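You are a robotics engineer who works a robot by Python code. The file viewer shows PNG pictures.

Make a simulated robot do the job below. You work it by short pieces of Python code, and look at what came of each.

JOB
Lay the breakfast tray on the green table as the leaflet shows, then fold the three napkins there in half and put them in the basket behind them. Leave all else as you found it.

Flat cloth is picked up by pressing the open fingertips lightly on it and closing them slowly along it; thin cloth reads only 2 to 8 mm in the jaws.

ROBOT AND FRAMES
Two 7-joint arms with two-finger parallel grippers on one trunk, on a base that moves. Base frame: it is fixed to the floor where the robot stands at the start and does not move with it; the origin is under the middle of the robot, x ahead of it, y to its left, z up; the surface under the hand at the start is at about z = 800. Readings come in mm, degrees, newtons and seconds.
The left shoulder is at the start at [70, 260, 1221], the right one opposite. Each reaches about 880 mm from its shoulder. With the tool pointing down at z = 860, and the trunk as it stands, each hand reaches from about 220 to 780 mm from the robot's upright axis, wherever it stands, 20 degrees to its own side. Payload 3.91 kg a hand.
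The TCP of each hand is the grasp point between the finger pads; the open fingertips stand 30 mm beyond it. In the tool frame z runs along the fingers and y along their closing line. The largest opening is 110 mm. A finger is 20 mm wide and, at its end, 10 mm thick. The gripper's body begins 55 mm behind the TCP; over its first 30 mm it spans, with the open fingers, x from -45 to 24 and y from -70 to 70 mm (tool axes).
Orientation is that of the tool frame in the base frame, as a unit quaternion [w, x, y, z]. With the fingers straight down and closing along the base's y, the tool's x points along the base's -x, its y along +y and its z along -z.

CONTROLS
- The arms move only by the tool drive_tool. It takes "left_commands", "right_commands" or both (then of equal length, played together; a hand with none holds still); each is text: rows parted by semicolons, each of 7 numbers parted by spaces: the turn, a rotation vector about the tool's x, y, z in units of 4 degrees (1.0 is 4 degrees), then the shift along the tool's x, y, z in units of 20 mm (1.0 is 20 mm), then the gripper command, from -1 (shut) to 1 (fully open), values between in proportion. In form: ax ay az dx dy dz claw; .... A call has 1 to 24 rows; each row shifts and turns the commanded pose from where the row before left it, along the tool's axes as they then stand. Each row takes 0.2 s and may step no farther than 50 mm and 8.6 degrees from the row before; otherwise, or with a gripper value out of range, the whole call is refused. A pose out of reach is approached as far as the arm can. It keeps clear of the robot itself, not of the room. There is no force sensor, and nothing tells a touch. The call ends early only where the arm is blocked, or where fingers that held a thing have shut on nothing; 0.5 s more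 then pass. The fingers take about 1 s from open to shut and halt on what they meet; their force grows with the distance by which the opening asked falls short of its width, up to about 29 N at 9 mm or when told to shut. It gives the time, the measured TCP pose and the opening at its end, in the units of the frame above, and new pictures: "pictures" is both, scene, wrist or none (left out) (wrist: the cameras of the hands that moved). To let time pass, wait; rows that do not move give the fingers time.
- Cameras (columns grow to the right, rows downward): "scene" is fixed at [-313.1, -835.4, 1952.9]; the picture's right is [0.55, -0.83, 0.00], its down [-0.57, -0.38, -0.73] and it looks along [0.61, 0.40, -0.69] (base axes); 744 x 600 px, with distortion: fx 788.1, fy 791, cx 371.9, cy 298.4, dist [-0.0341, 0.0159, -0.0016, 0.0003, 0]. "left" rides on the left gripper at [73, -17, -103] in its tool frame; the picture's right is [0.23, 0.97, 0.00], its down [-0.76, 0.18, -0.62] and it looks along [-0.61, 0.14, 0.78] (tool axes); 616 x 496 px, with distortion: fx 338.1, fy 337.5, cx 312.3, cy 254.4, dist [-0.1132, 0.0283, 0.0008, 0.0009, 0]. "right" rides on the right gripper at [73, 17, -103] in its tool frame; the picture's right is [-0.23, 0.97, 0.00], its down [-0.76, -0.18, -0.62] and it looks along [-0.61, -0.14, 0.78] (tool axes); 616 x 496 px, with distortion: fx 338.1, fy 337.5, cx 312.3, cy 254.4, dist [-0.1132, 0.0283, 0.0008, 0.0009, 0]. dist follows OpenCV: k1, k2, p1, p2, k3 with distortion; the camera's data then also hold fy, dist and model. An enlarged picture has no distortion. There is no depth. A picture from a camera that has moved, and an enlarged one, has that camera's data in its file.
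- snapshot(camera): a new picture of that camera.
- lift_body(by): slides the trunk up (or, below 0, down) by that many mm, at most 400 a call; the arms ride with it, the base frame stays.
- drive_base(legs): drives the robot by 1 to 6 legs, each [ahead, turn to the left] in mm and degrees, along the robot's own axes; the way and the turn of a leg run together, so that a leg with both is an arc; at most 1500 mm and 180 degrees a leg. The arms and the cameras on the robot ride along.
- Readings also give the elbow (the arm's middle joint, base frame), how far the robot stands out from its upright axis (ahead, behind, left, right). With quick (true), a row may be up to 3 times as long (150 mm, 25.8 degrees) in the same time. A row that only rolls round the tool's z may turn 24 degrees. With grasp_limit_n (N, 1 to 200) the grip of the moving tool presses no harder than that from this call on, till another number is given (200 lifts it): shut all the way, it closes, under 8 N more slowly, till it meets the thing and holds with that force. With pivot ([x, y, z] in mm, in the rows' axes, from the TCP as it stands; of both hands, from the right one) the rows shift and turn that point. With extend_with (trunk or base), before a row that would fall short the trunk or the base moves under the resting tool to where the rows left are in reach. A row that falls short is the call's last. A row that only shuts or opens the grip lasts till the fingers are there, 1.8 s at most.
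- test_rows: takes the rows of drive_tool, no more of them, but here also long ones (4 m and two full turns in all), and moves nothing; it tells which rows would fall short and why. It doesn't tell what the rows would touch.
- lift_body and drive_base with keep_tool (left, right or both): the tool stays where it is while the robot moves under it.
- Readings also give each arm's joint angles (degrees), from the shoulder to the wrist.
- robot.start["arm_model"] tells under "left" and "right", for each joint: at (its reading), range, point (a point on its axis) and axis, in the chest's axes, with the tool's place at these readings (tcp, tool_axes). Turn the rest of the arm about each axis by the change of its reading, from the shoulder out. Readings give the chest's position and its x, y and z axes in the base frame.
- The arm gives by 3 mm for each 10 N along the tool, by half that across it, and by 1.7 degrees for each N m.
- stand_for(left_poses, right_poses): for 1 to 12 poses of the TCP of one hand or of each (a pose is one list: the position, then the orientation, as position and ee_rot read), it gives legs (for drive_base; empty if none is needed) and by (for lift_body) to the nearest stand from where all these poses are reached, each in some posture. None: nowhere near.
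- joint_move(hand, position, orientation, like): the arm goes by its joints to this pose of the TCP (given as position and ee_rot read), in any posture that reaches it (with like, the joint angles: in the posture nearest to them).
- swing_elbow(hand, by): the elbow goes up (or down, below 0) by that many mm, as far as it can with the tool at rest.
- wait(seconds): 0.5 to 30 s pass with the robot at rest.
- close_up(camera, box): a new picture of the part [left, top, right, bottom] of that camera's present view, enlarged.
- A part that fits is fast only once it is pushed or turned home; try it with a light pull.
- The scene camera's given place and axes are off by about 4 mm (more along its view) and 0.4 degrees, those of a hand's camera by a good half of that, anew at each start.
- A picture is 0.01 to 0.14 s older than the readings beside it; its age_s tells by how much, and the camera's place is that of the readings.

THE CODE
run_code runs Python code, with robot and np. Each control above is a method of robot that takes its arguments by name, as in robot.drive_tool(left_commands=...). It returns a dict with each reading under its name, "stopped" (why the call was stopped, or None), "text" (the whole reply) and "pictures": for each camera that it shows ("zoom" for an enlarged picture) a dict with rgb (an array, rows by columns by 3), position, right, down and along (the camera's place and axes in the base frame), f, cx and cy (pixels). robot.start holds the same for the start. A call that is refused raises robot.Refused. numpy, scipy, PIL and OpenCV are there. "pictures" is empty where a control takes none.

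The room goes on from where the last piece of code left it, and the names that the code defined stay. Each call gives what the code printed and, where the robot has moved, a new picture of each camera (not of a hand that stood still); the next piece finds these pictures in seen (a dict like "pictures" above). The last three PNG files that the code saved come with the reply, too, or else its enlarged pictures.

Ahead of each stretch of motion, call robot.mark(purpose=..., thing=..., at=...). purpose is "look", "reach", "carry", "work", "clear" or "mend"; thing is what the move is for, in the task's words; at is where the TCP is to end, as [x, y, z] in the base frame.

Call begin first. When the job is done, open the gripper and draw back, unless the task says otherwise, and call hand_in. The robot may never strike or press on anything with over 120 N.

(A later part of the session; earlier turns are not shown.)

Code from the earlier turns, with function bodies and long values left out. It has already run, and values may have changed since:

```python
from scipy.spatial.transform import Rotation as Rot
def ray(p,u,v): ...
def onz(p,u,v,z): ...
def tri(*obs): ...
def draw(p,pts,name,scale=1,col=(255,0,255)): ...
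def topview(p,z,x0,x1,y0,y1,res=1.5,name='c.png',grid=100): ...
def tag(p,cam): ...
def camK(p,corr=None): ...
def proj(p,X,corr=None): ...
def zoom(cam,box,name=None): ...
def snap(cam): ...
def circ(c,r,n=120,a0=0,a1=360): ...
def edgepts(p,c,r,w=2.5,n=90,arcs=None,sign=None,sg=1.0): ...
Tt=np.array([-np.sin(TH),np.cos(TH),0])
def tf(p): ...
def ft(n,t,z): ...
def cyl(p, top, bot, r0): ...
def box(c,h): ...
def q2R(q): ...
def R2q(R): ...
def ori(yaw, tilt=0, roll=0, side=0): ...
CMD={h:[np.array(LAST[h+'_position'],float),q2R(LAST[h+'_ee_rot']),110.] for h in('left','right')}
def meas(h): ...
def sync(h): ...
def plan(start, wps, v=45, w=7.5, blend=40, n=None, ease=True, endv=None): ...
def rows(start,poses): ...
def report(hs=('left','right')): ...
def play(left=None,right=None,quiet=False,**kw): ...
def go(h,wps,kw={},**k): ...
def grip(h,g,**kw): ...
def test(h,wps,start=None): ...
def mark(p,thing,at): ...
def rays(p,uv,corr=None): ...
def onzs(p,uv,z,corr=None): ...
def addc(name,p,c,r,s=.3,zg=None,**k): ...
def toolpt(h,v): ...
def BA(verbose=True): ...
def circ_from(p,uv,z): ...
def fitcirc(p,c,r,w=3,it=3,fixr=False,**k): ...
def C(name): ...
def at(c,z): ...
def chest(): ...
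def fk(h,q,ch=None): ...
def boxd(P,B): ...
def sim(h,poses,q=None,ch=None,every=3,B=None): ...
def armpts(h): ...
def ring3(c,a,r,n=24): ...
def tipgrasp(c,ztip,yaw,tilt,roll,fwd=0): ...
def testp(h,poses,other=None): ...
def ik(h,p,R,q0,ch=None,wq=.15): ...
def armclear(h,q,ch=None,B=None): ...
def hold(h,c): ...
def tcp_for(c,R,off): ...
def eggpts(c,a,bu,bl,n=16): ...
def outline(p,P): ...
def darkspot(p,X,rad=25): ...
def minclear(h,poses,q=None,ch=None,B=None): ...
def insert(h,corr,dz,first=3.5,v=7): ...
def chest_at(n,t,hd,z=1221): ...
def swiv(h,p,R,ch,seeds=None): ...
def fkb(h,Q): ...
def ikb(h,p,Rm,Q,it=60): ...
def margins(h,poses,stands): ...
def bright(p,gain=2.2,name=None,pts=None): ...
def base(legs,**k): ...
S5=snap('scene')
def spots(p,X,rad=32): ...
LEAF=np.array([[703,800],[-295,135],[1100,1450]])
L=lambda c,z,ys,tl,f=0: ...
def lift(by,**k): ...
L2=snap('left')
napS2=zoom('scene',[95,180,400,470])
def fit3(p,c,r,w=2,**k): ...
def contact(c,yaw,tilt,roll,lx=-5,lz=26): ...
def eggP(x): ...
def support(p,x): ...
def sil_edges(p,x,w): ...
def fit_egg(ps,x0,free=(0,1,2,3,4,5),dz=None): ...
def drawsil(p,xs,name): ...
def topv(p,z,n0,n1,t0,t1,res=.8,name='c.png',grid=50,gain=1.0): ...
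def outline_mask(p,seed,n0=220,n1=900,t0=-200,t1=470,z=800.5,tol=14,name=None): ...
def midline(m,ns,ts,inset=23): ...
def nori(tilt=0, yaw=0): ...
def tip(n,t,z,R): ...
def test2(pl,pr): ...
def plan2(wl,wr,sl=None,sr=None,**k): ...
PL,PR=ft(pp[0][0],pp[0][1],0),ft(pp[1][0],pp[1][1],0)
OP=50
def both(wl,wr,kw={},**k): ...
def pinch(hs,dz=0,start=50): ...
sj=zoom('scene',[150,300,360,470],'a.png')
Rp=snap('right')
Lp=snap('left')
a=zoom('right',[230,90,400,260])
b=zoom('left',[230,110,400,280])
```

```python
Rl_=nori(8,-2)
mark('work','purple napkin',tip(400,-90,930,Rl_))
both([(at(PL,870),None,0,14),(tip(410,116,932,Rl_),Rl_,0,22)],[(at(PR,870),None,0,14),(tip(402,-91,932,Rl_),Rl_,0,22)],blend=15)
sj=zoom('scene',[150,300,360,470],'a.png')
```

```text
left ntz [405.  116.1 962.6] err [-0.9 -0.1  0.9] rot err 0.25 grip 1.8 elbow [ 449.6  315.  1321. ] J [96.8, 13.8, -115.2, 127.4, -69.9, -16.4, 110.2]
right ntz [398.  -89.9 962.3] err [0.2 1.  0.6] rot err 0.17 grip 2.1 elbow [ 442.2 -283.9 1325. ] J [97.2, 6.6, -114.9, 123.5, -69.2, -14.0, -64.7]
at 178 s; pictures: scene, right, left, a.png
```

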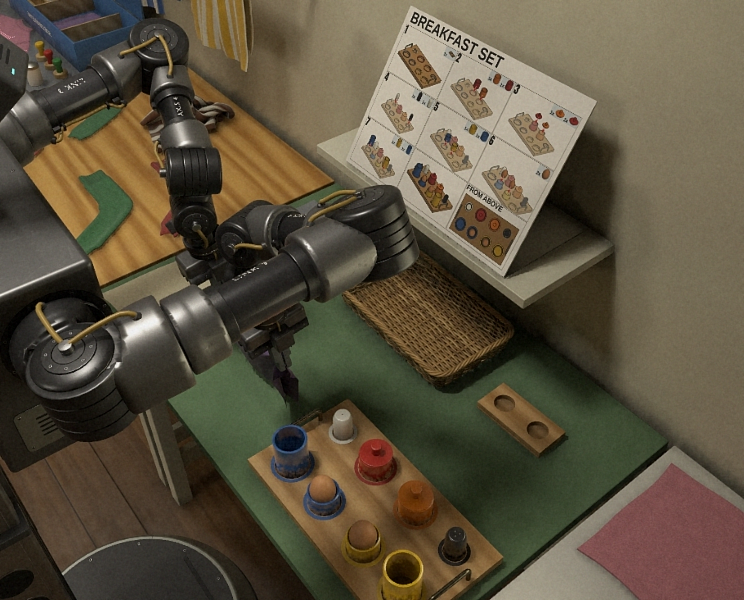

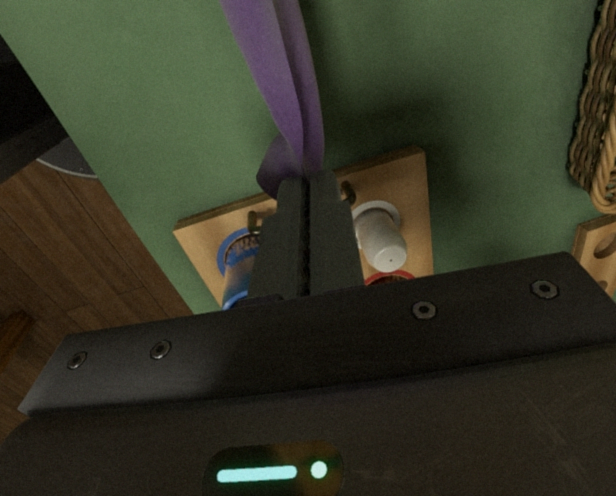

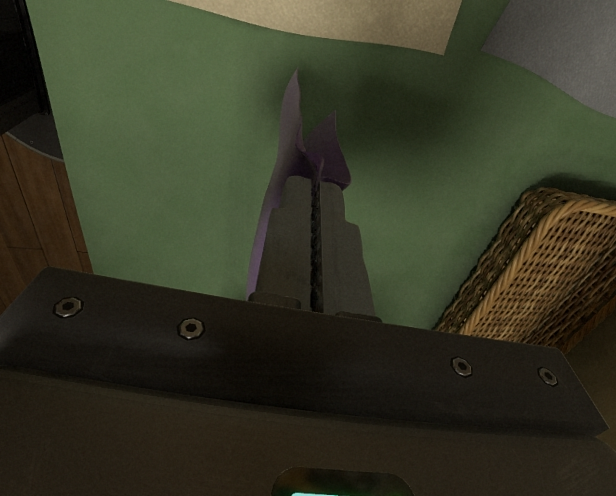

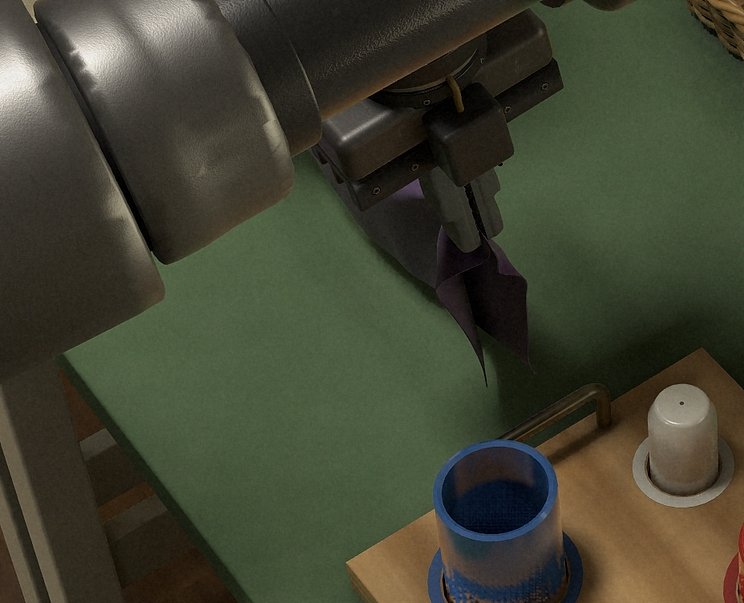

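```python
RIM=np.array([[635,651],[-238,105],[800,858]])
def handpts(op):
    o=op/2;pts=[]
    for x in(-10,10):
        for sg in(-1,1):
            pts+=[[x,sg*(o+10),z] for z in np.linspace(5,30,4)]+[[x,sg*(o+16),z] for z in np.linspace(-45,5,6)]+[[x,sg*(o+24),z] for z in(-45,-55)]
    pts+=[[x,y,z] for x in(-24,24) for y in np.linspace(-64,64,17) for z in(-55,-70,-85,-100)]
    return np.array(pts,float)
def rimclear(ps): return [int(boxd(p+R.apply(handpts(max(g_,3))),RIM).min()) for p,R,g_ in ps]
TB=-67;HALF=103.6
def pair(n,z,tilt,tc=TB,g_=0,v=None,half=None,yaw=0):
    R=nori(tilt,yaw);hf=half or HALF;u=Rot.from_euler('z',yaw,degrees=True).apply(Tt)
    return [(tip(n,tc,z,R)+sg*hf*u,R,g_,v) for sg in(1,-1)]
print(np.linalg.norm(CMD['left'][0]-CMD['right'][0])/2)
W=[pair(560,975,35,TB+12,v=32),pair(670,975,52,v=32),pair(765,935,60,v=28),pair(818,922,60,v=20)]
pl,pr=plan2([w[0] for w in W],[w[1] for w in W],blend=45);ok=test2(pl,pr)
W2=[pair(765,868,42,v=14),pair(710,829,28,v=14)]
pl2,pr2=plan2([w[0] for w in W2],[w[1] for w in W2],sl=pl[-1],sr=pr[-1],blend=30);ok2=test2(pl+pl2,pr+pr2)
for h,a,b in(('left',pl,pl2),('right',pr,pr2)):
    minclear(h,a);minclear(h,a+b);minclear(h,a+b,B=LEAF);print(rimclear(a+b+[(b[-1][0],b[-1][1],22)]))
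q=sim('left',pl+pl2,every=4)
```

```text
103.57726584535818
16 every row is in reach
27 every row is in reach
clear {'elb': 198, 'fore': 48, 'j5': 36, 'j6': 23, 'hand': 17} ikerr 0.0 q [  83   -7 -136   48  -26  -33   65]
clear {'elb': 198, 'fore': 48, 'j5': 36, 'j6': 23, 'hand': 17} ikerr 0.0 q [  82   -6 -129   50  -43   -9   66]
clear {'elb': 201, 'fore': 65, 'j5': 53, 'j6': 47, 'hand': 39} ikerr 0.0 q [  82   -6 -129   50  -43   -9   66]
[214, 191, 170, 154, 141, 127, 114, 107, 103, 103, 88, 72, 64, 67, 73, 74, 71, 63, 54, 44, 36, 30, 26, 23, 21, 23, 21, 11]
clear {'elb': 216, 'fore': 48, 'j5': 36, 'j6': 19, 'hand': 17} ikerr 0.0 q [  84   10 -132   60  -14  -35 -130]
clear {'elb': 215, 'fore': 48, 'j5': 36, 'j6': 19, 'hand': 17} ikerr 0.0 q [  83   10 -126   62  -38  -14 -124]
clear {'elb': 199, 'fore': 65, 'j5': 53, 'j6': 43, 'hand': 39} ikerr 0.0 q [  83   10 -126   62  -38  -14 -124]
[221, 197, 175, 157, 144, 130, 115, 107, 104, 103, 89, 73, 64, 67, 73, 74, 71, 63, 54, 44, 36, 30, 26, 23, 21, 23, 21, 11]
0 [419.4 109.5 965.5] e0.0 [  97   13 -115  126  -70  -18  110] elb [ 450.  308. 1324.] {'elb': 256, 'fore': 263, 'j5': 258, 'j6': 251, 'hand': 213}
4 [528.8  57.2 994.2] e0.0 [  99    4 -117  111  -72  -31  109] elb [ 452.  251. 1339.] {'elb': 246, 'fore': 239, 'j5': 228, 'j6': 213, 'hand': 127}
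8 [649.9  37.6 988.1] e0.0 [  95    1 -123   90  -57  -48   91] elb [ 454.  232. 1306.] {'elb': 224, 'fore': 156, 'j5': 147, 'j6': 147, 'hand': 37}
12 [747.7  36.6 948.5] e0.0 [  88   -4 -134   65  -32  -43   72] elb [ 450.  205. 1256.] {'elb': 204, 'fore': 79, 'j5': 70, 'j6': 61, 'hand': 17}
16 [787.5  36.6 932.5] e0.0 [  84   -7 -136   48  -27  -32   66] elb [ 442.  183. 1226.] {'elb': 198, 'fore': 48, 'j5': 37, 'j6': 24, 'hand': 32}
20 [750.6  36.6 896.8] e0.0 [  83   -6 -132   50  -35  -21   66] elb [ 442.  186. 1226.] {'elb': 198, 'fore': 52, 'j5': 40, 'j6': 30, 'hand': 57}
24 [710.   36.6 865.5] e0.0 [  82   -6 -130   50  -41  -12   67] elb [ 441.  186. 1220.] {'elb': 199, 'fore': 56, 'j5': 45, 'j6': 40, 'hand': 86}
26 [695.9  36.6 855.5] e0.0 [  82   -6 -129   50  -43   -9   66] elb [ 441.  185. 1217.] {'elb': 199, 'fore': 57, 'j5': 46, 'j6': 45, 'hand': 95}
at 179 s; pictures: scene
```

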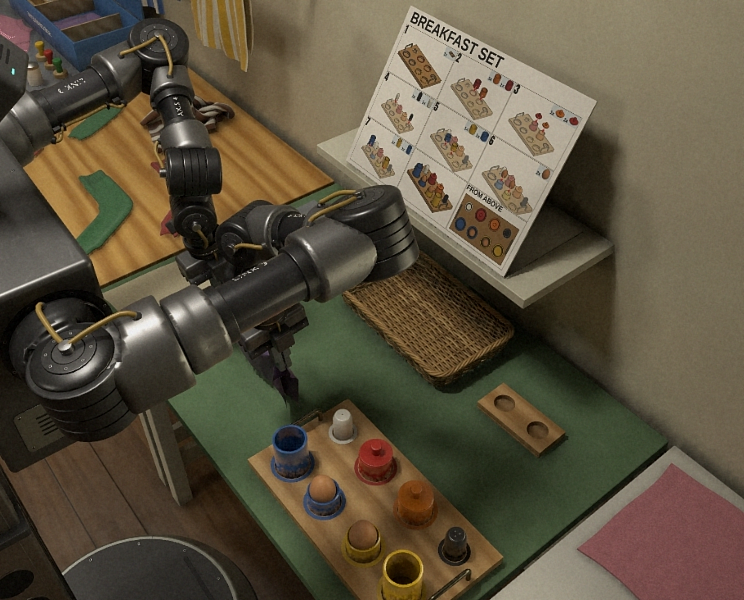

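```python
W=[pair(560,972,42,TB+12,v=32),pair(665,970,64,v=32),pair(760,932,72,v=28),pair(818,922,68,v=20)]
pl,pr=plan2([w[0] for w in W],[w[1] for w in W],blend=45);ok=test2(pl,pr)
W2=[pair(765,868,45,v=14),pair(710,829,28,v=14)]
pl2,pr2=plan2([w[0] for w in W2],[w[1] for w in W2],sl=pl[-1],sr=pr[-1],blend=30);ok2=test2(pl+pl2,pr+pr2)
ms=[]
for h,a,b in(('left',pl,pl2),('right',pr,pr2)):
    ms.append(min(minclear(h,a+b).values()));rc=rimclear(a+b);print(rc)
assert ok and ok2 and min(ms)>24 and min(rc)>14
mark('carry','purple napkin',pr2[-1][0])
play(left=pl,right=pr)
sj=zoom('scene',[325,230,525,395],'a.png')
```

```text
16 every row is in reach
26 every row is in reach
clear {'elb': 199, 'fore': 62, 'j5': 53, 'j6': 50, 'hand': 41} ikerr 0.0 q [  86  -11 -145   52  -35   -2   80]
[214, 189, 169, 152, 139, 121, 107, 101, 97, 80, 58, 44, 44, 49, 55, 57, 56, 50, 43, 34, 27, 23, 20, 20, 23, 21]
clear {'elb': 214, 'fore': 60, 'j5': 49, 'j6': 44, 'hand': 41} ikerr 0.0 q [  89    3 -146   64  -28   -6 -108]
[220, 195, 173, 155, 141, 123, 108, 101, 97, 82, 59, 45, 44, 49, 55, 57, 56, 50, 43, 34, 27, 23, 20, 20, 23, 21]
left ntz [789.7  37.5 934.8] err [-0.4  0.9  1.6] rot err 0.50 grip 1.8 elbow [ 437.5  205.6 1195. ] J [77.7, -3.3, -128.9, 49.2, -14.5, -45.9, 50.5]
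right ntz [ 789.6 -170.4  933.4] err [-0.5  0.2  0.2] rot err 0.11 grip 1.8 elbow [ 427.7 -322.5 1203. ] J [78.8, 11.8, -128.8, 60.2, -0.7, -43.6, -142.1]
at 183 s; pictures: scene, right, left, a.png
```

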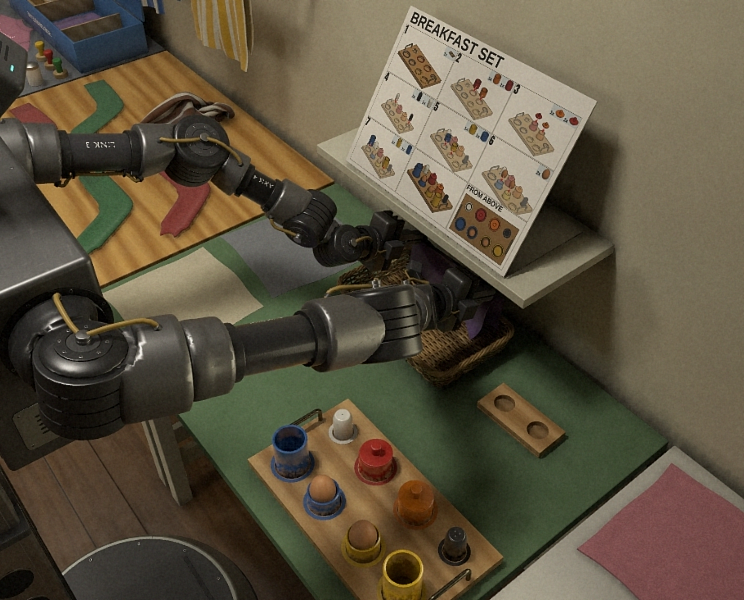

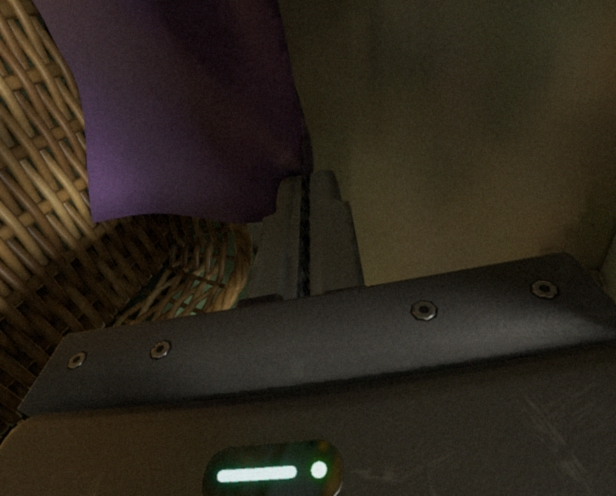

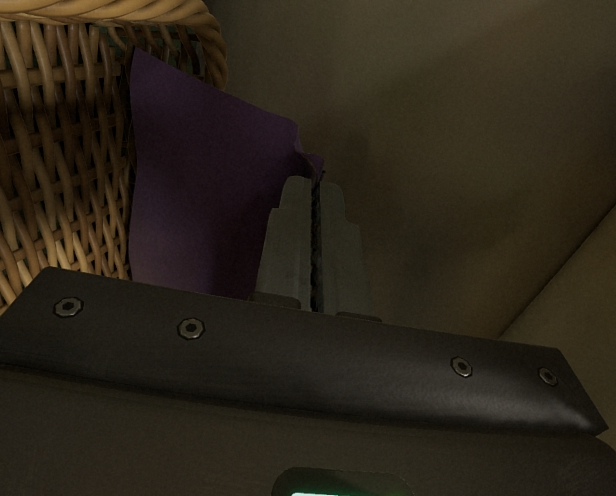

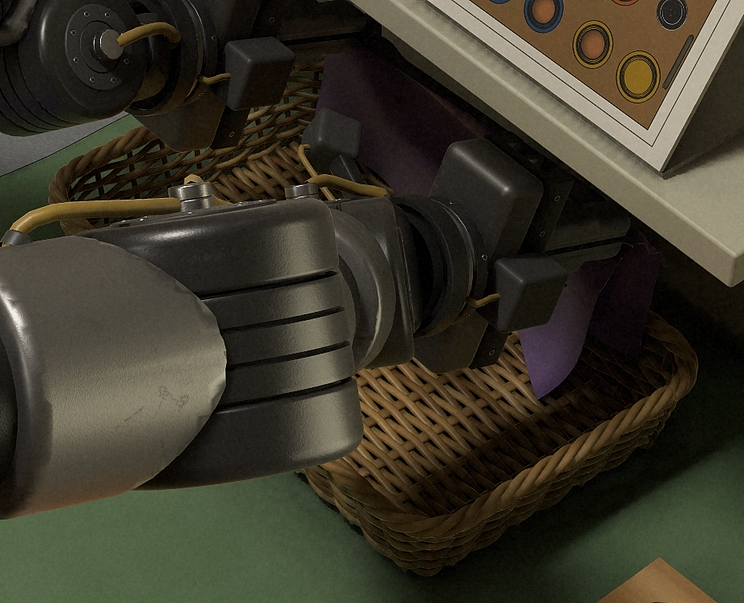

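```python
Rq=snap('right');Lq=snap('left')
X,e=tri((Rq,93,221),(sj,537,400));print('near layer right corner',tf(X),e)
for uv in[(135,49),(128,170),(131,278)]: print('L',[np.round(tf(onz(Lq,*uv,z))) for z in(808,820,830)])
for uv in[(85,130),(33,0)]: print('R',[np.round(tf(onz(Rq,*uv,z))) for z in(808,820)])
s2=zoom('scene',[430,270,530,370]);bright(s2,3.5,'a.png');bright(Lq,3,'b.png');bright(Rq,2.5,'c.png');
```

```text
near layer right corner [ 787.1 -164.5  806.4] [1.2, 1.2]
L [array([836.,  69., 808.]), array([824.,  73., 820.]), array([815.,  75., 830.])]
L [array([826.,   4., 808.]), array([815.,  13., 820.]), array([806.,  20., 830.])]
L [array([819., -79., 808.]), array([808., -64., 820.]), array([800., -51., 830.])]
R [array([ 812., -124.,  808.]), array([ 805., -123.,  820.])]
R [array([823., -67., 808.]), array([815., -69., 820.])]
at 183 s; pictures: a.png, b.png, c.png
```

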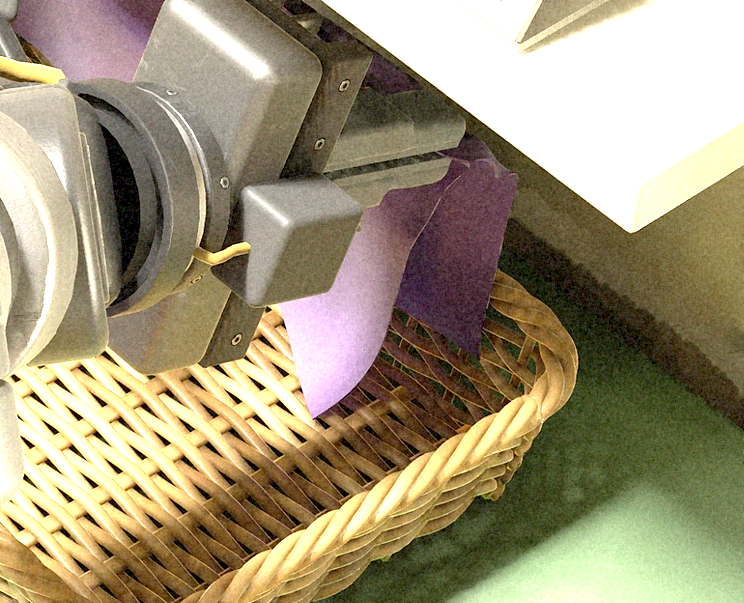

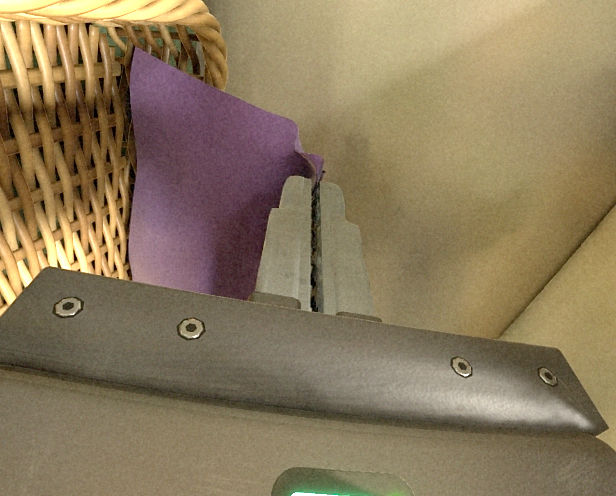

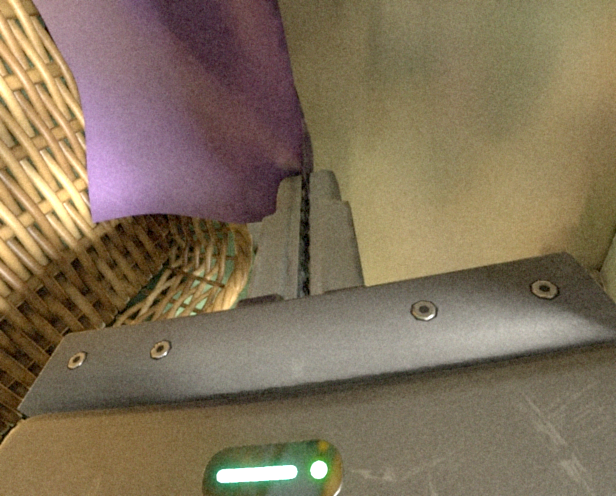

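```python
W=[pair(820,938,70,v=8)]
pl,pr=plan2([w[0] for w in W],[w[1] for w in W]);print(min(minclear('left',pl).values()),min(minclear('right',pr).values()))
mark('carry','purple napkin',pr2[-1][0])
play(left=pl,right=pr)
Rq=snap('right');Lq=snap('left')
s2=zoom('scene',[430,270,530,370]);bright(s2,3.5,'a.png');bright(Lq,3,'b.png');bright(Rq,2.5,'c.png');
```

```text
clear {'elb': 205, 'fore': 59, 'j5': 48, 'j6': 41, 'hand': 30} ikerr 0.0 q [  79   -3 -129   51  -14  -47   51]
clear {'elb': 218, 'fore': 66, 'j5': 54, 'j6': 40, 'hand': 30} ikerr 0.0 q [  80   12 -129   62    1  -45 -143]
30 30
left ntz [791.7  37.3 949. ] err [-0.1  0.7  0.7] rot err 0.26 grip 1.8 elbow [ 439.7  214.8 1199. ] J [78.1, -1.7, -126.0, 51.4, -12.6, -48.3, 46.1]
right ntz [ 791.9 -169.8  947.8] err [ 0.1  0.8 -0.5] rot err 0.12 grip 1.8 elbow [ 429.6 -325.  1210. ] J [80.0, 12.1, -129.5, 61.8, 0.9, -45.4, -142.6]
at 185 s; pictures: scene, right, left, a.png, b.png, c.png
```

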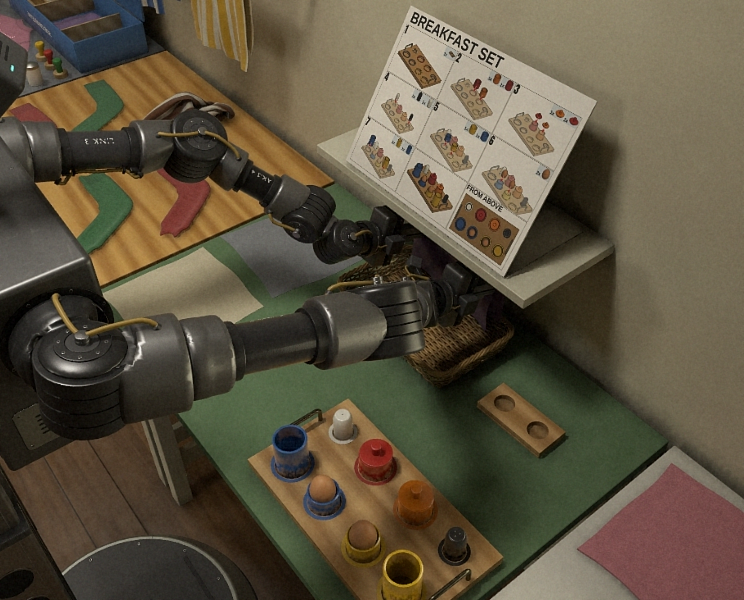

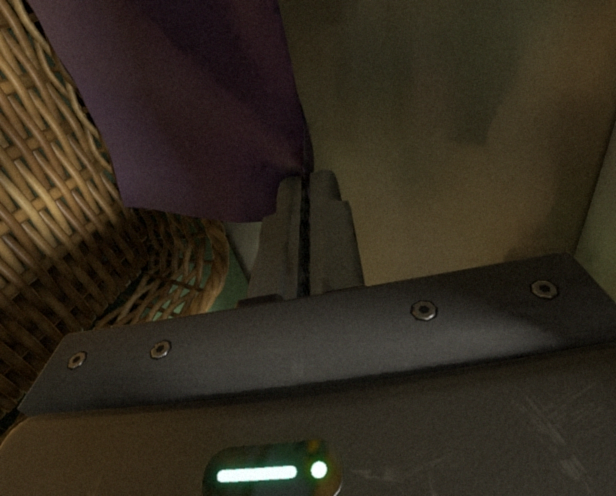

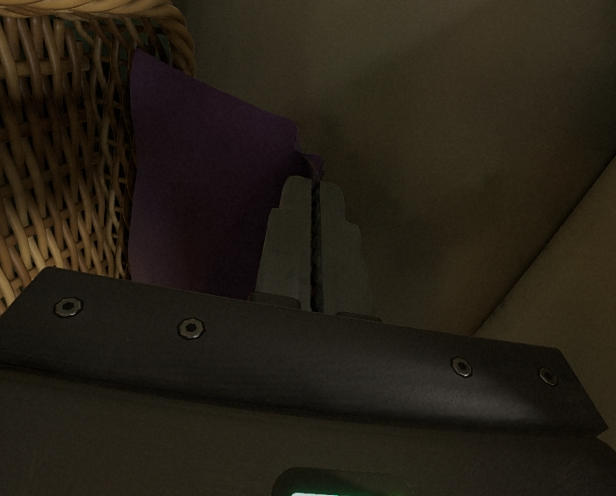

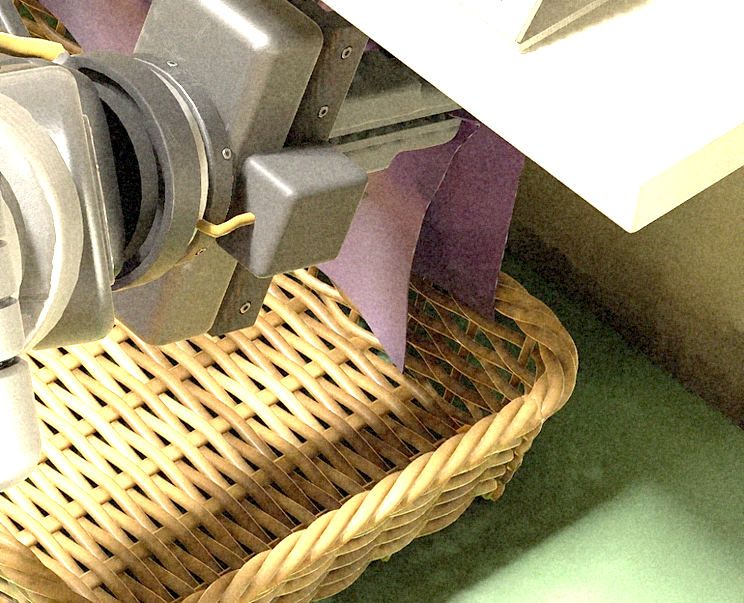

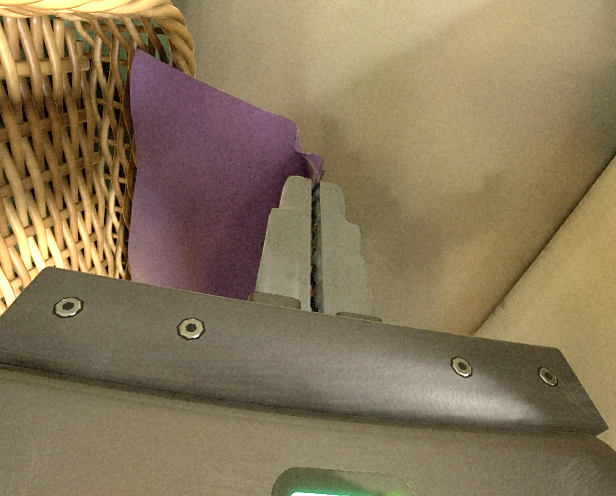

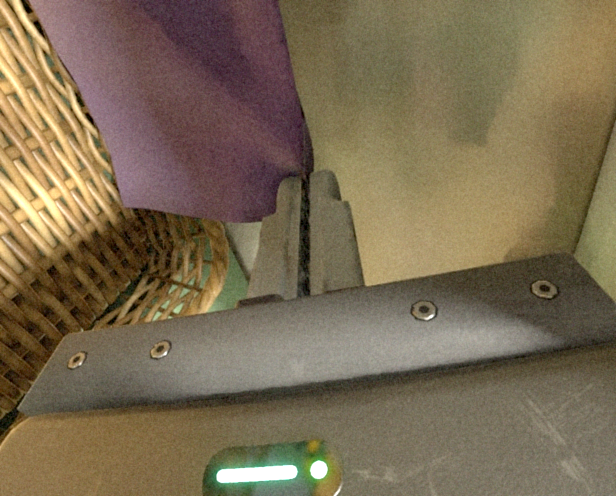

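```python
LAY=[(810,920,66,10),(780,902,54,14),(742,870,40,15),(709,830,28,14)]
W2=[pair(n,z,tl,v=v) for n,z,tl,v in LAY]
pl2,pr2=plan2([w[0] for w in W2],[w[1] for w in W2],blend=20);ok2=test2(pl2,pr2)
ms=[min(minclear('left',pl2).values()),min(minclear('right',pr2).values())];rc=rimclear(pl2);print(rc)
assert ok2 and min(ms)>24 and min(rc)>14
mark('carry','purple napkin',pr2[-1][0])
play(left=pl2,right=pr2)
Rq=snap('right');Lq=snap('left')
s2=zoom('scene',[325,230,525,395]);bright(s2,2.2,'a.png');bright(Lq,2.2,'b.png');bright(Rq,2.2,'c.png');
```

```text
12 every row is in reach
clear {'elb': 205, 'fore': 46, 'j5': 33, 'j6': 37, 'hand': 32} ikerr 0.0 q [  74   -2 -106   46  -50  -23   48]
clear {'elb': 219, 'fore': 50, 'j5': 38, 'j6': 36, 'hand': 32} ikerr 0.0 q [  78   12 -113   61  -43  -19 -133]
[66, 60, 56, 52, 45, 40, 37, 34, 30, 27, 24, 20]
left ntz [695.   36.6 857.5] err [0. 0. 1.] rot err 0.29 grip 1.8 elbow [ 434.6  207.8 1184. ] J [74.3, -2.2, -105.3, 46.2, -50.3, -22.9, 47.2]
right ntz [ 694.8 -170.4  856.2] err [-0.1  0.2 -0.3] rot err 0.26 grip 1.8 elbow [ 429.2 -320.9 1206. ] J [78.3, 12.3, -113.6, 60.4, -43.3, -18.6, -132.6]
at 188 s; pictures: scene, right, left, a.png, b.png, c.png
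```

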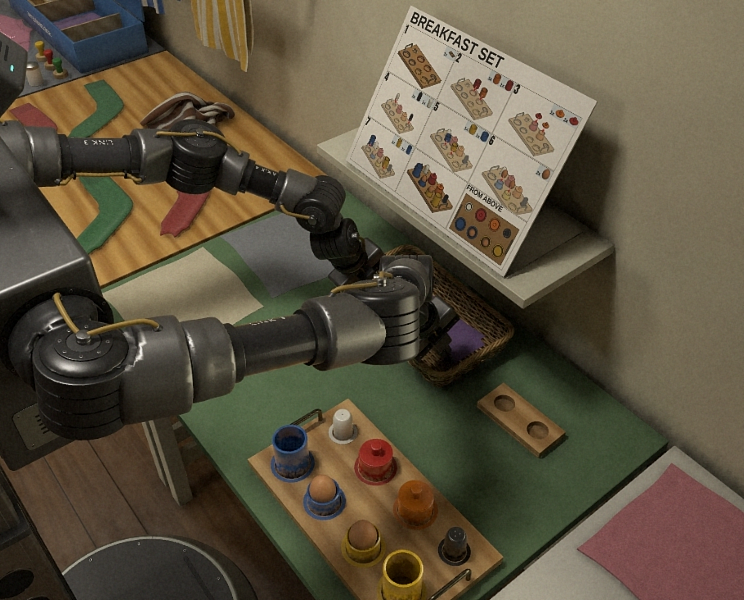

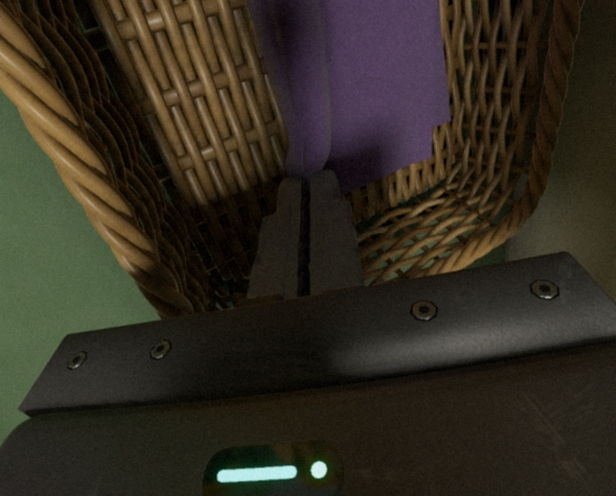

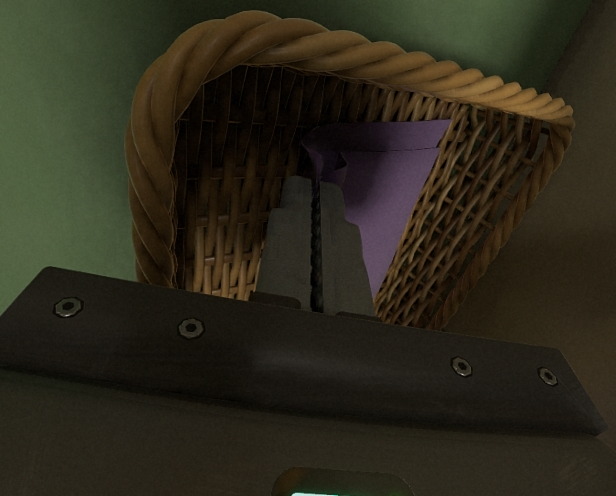

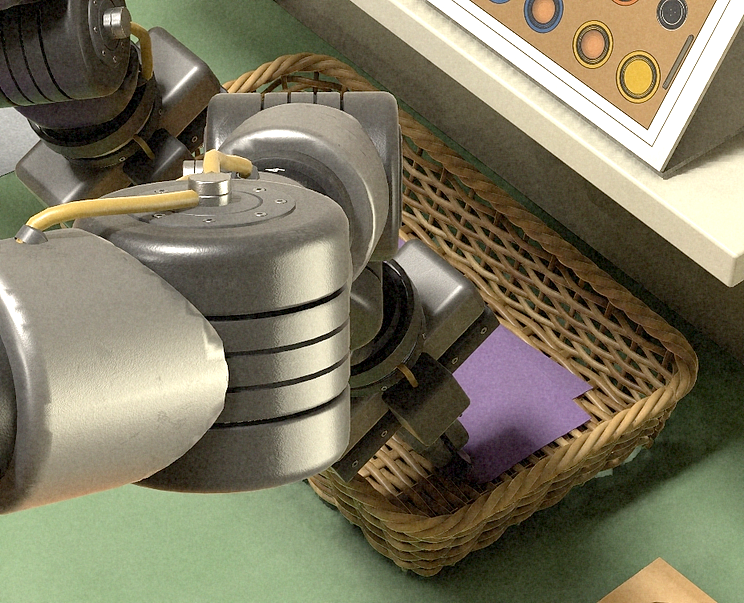

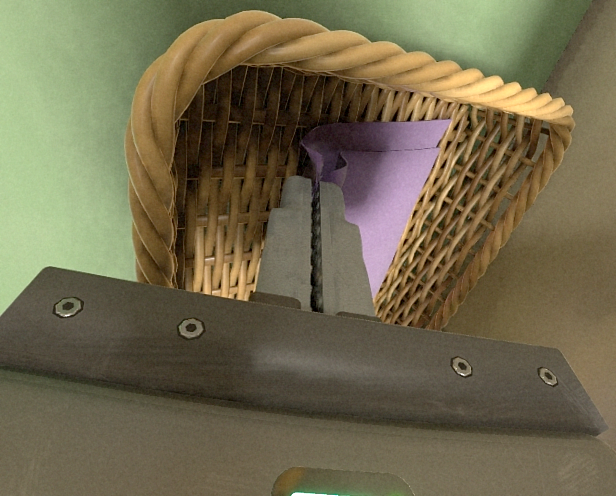

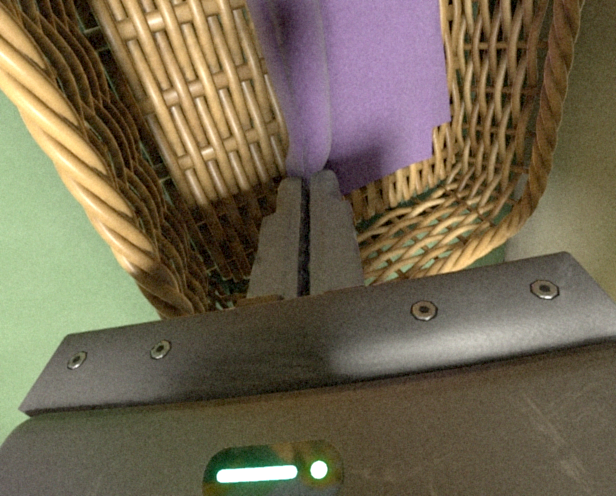

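```python
print('lower L',tf(onz(Lq,450,120,807)),'upper L',tf(onz(Lq,437,148,808)),'lower R',tf(onz(Rq,450,122,805)),'upper R',tf(onz(Rq,432,157,806)))
for a,b in(((450,122),(594,387)),((432,157),(592,418))):
    X,e=tri((Rq,*a),(s2,*b));print(tf(X),e)
a=zoom('left',[260,90,480,270]);bright(a,2.6,'a.png');b=zoom('right',[250,60,500,260]);bright(b,2.6,'b.png');
```

```text
lower L [804.7  70.1 807. ] upper L [803.2  53.  808. ] lower R [ 817.9 -178.4  805. ] upper R [ 801.6 -194.9  806. ]
[ 816.  -177.3  807.2] [0.3, 0.3]
[ 799.2 -193.5  808. ] [0.4, 0.4]
at 188 s; pictures: a.png, b.png
```

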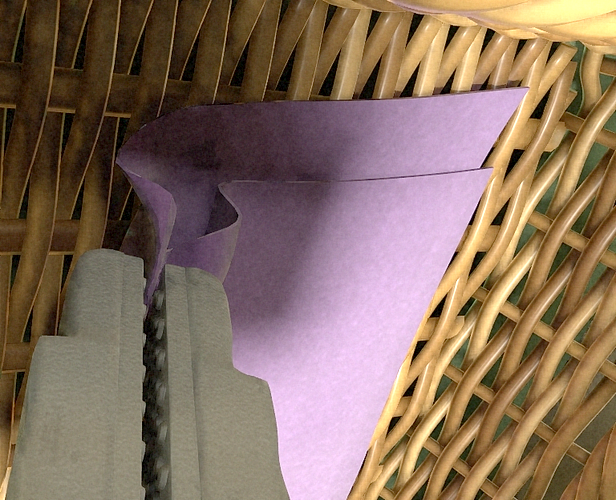

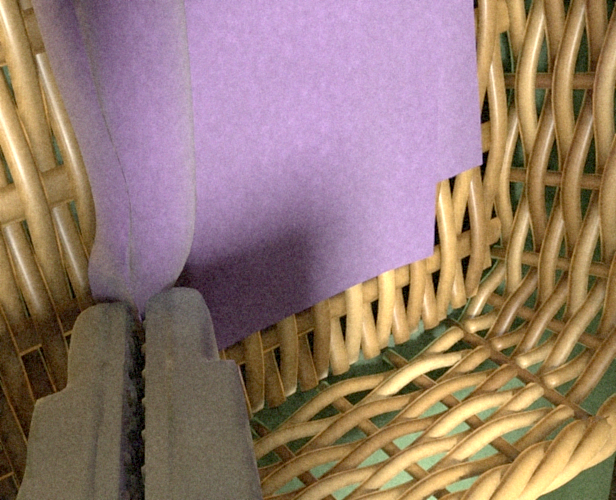

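```python
mark('clear','purple napkin',pair(600,930,25)[1][0])
play(**{h:[(CMD[h][0],CMD[h][1],20.)] for h in('left','right')},quiet=True)
W=[pair(695,868,28,g_=22,v=16),pair(630,915,25,g_=40,v=32)]
pl,pr=plan2([w[0] for w in W],[w[1] for w in W],blend=20);ok=test2(pl,pr)
ms=[min(minclear('left',pl).values()),min(minclear('right',pr).values())];rc=rimclear(pl);print(rc)
assert ok and min(ms)>24 and min(rc)>8
play(left=pl,right=pr)
Rq=snap('right');Lq=snap('left')
s2=zoom('scene',[325,230,525,395]);bright(s2,2.2,'a.png');bright(Lq,2.2,'b.png');bright(Rq,2.2,'c.png');
```

```text
7 every row is in reach
clear {'elb': 206, 'fore': 47, 'j5': 35, 'j6': 37, 'hand': 41} ikerr 0.0 q [ 81   6 -97  78 -72 -31  70]
clear {'elb': 220, 'fore': 51, 'j5': 39, 'j6': 36, 'hand': 41} ikerr 0.0 q [  88   21 -109   90  -60  -25 -115]
[12, 14, 16, 13, 23, 45, 54]
left ntz [617.5  37.4 943.3] err [0.1 0.8 1.1] rot err 0.16 grip 40.9 elbow [ 450.5  261.6 1236. ] J [81.7, 6.1, -97.8, 78.2, -71.7, -30.3, 70.6]
right ntz [ 616.9 -170.7  942.2] err [-0.4 -0.1  0. ] rot err 0.29 grip 40.5 elbow [ 425.1 -378.2 1269. ] J [87.5, 21.2, -108.6, 90.1, -60.0, -25.2, -114.8]
at 191 s; pictures: scene, right, left, a.png, b.png, c.png
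```

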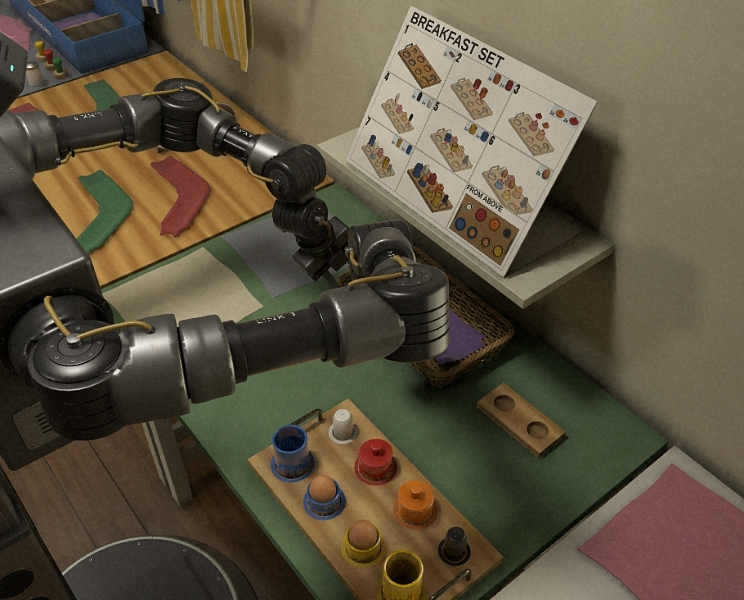

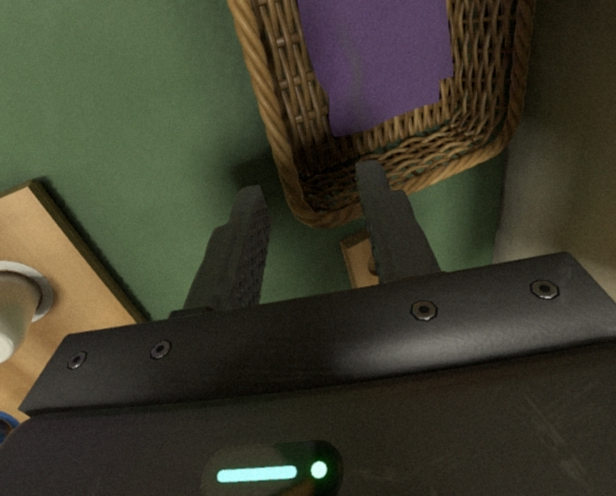

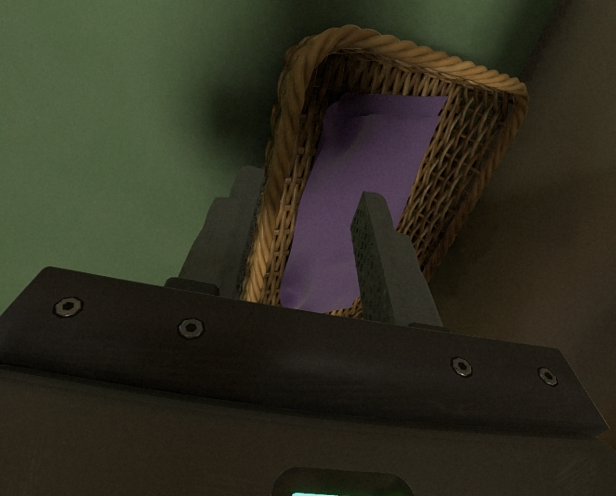

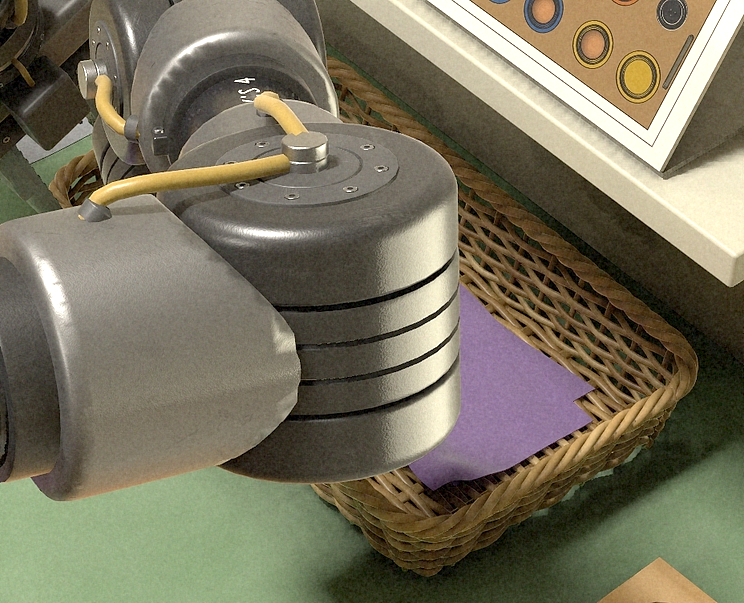

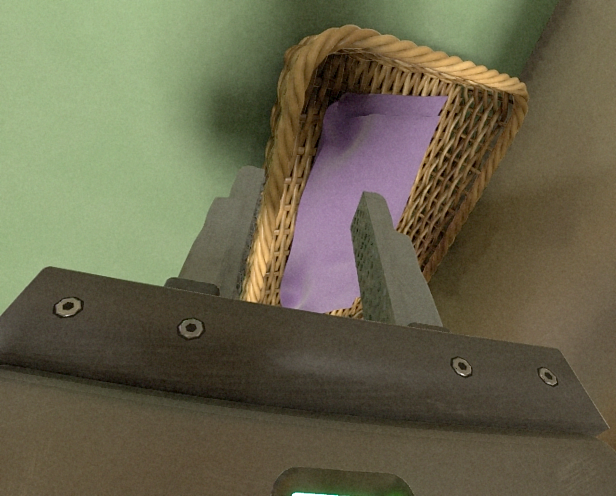

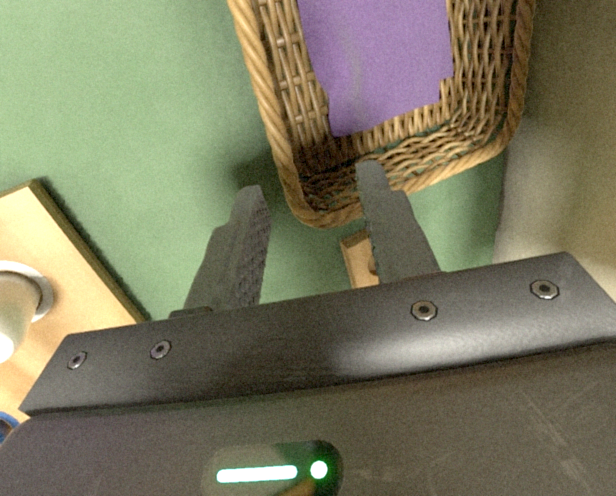

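```python
a=zoom('left',[240,20,540,330]);b=zoom('right',[250,0,520,200])
topv(a,808,640,860,-240,110,res=.5,name='a.png',gain=2.4);topv(b,806,640,860,-240,110,res=.5,name='b.png',gain=1.8);
a=zoom('left',[300,70,470,210]);bright(a,3,'c.png');
```

```text
at 191 s; pictures: a.png, b.png, c.png
```

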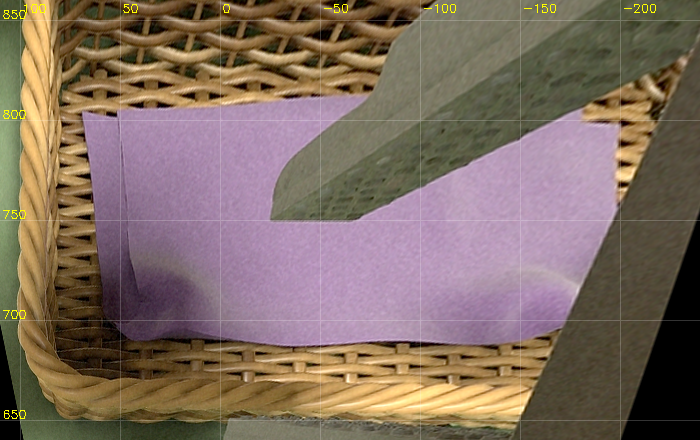

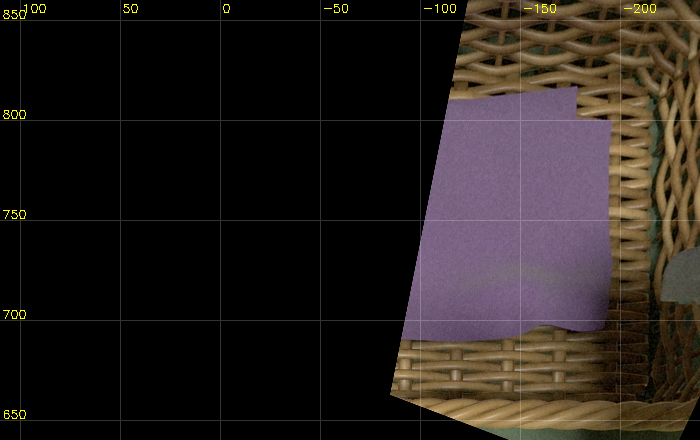

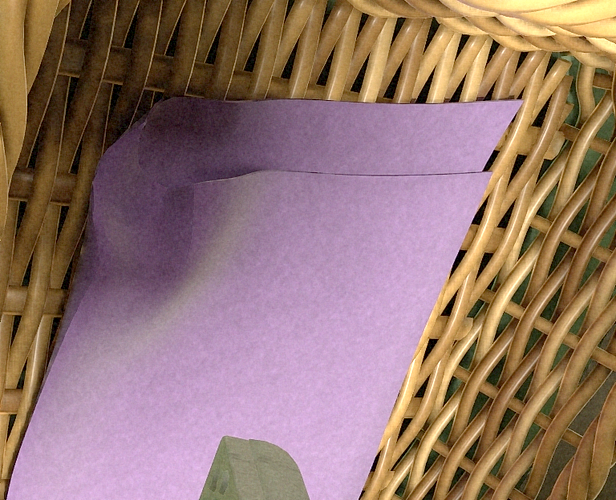

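```python
MB=outline_mask(napS2,(390,300),n0=258,t1=432,t0=-100);pb=midline(*MB[:3])
rawG,nsG,tsG=topv(napS2,800.5,520,830,140,450,res=.5,name='a.png',gain=1.8)
rawB,nsB,tsB=topv(L2,801,230,540,140,450,res=.5,name='b.png',gain=1.3)
print('legs',tf(onz(S5,183,503,0)),tf(onz(S5,192,497,0)),tf(onz(S5,174,495,0)))
jobsN={}
def NP(n,t,z,tl=0,yaw=0): R=nori(tl,yaw);return (tip(n,t,z,R),R)
jobsN={'bL':('left',[NP(387,398,800)]),'bR':('right',[NP(389,192,800)]),'bLup':('left',[NP(430,380,930,15)]),'bRup':('right',[NP(430,174,930,15)]),
'farL':('left',[NP(820,36,938,70)]),'farR':('right',[NP(820,-170,938,70)]),'midL':('left',[NP(780,36,902,54)]),'endL':('left',[NP(709,36,830,28)]),'endR':('right',[NP(709,-170,830,28)]),'gdrag':('left',[NP(590,305,800)])}
stands=[(n,t,hd,1294) for (n,t) in[(0,0),(60,20),(60,70),(110,50),(110,100)] for hd in(0,10,20,30)]
res={k:margins(h_,p,stands).max(1) for k,(h_,p) in jobsN.items()}
print(' '*22,*['%6s'%k for k in res])
for i,s in enumerate(stands): print('%-22s'%str(s[:3]),*['%6d'%res[k][i] for k in res])
```

```text
centre 390.5 295.8 area 62907 edges 421 167 pinches [[385.0, 398.0, 252.0], [389.5, 190.0, 249.0]]
legs [289.4 384.5   0. ] [319.  386.1   0. ] [281.5 423.4   0. ]
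                           bL     bR   bLup   bRup   farL   farR   midL   endL   endR  gdrag
(0, 0, 0)                  26    -60     15    -18     24     36     27     20     35     26
(0, 0, 10)                 25      2     24      1    -14     35      8      3     36     22
(0, 0, 20)                 25     12     26     10   -163     32   -110   -151     37    -49
(0, 0, 30)                 25     22     28     18   -260     26   -248   -259     39   -178
(60, 20, 0)                23      0      3    -60     28     36     30     24     36     26
(60, 20, 10)               24      5     11     -3     13     34     16     10     36     25
(60, 20, 20)               24     11     20      6    -81     29     -5    -61     37     21
(60, 20, 30)               24     19     27     13   -201     22   -159   -232     34     -7
(60, 70, 0)                20      4      0    -13     20     34     22     16     35     25
(60, 70, 10)               24      8      9      4      4     31      7      3     37     24
(60, 70, 20)               24     16     18      9   -154     24   -130   -148     38     17
(60, 70, 30)               24     21     26     14   -269     14   -237   -293     34    -53
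(110, 50, 0)               14      4    -52    -58     27     35     29     19     36     25
(110, 50, 10)              20      3      0    -15     14     32     16     10     36     25
(110, 50, 20)              23     10      9      2      0     31      3    -10     32     23
(110, 50, 30)              23     17     18      6   -170     19   -134   -163     26     11
(110, 100, 0)              12      1    -68    -21     19     32     21     14     36     25
(110, 100, 10)             19      8     -6      0      5     27      8      3     37     24
(110, 100, 20)             22     14      8      4   -121     21    -73   -108     32     20
(110, 100, 30)             23     18     17      5   -257     19   -218   -237     27      6
at 191 s; pictures: a.png, b.png
```

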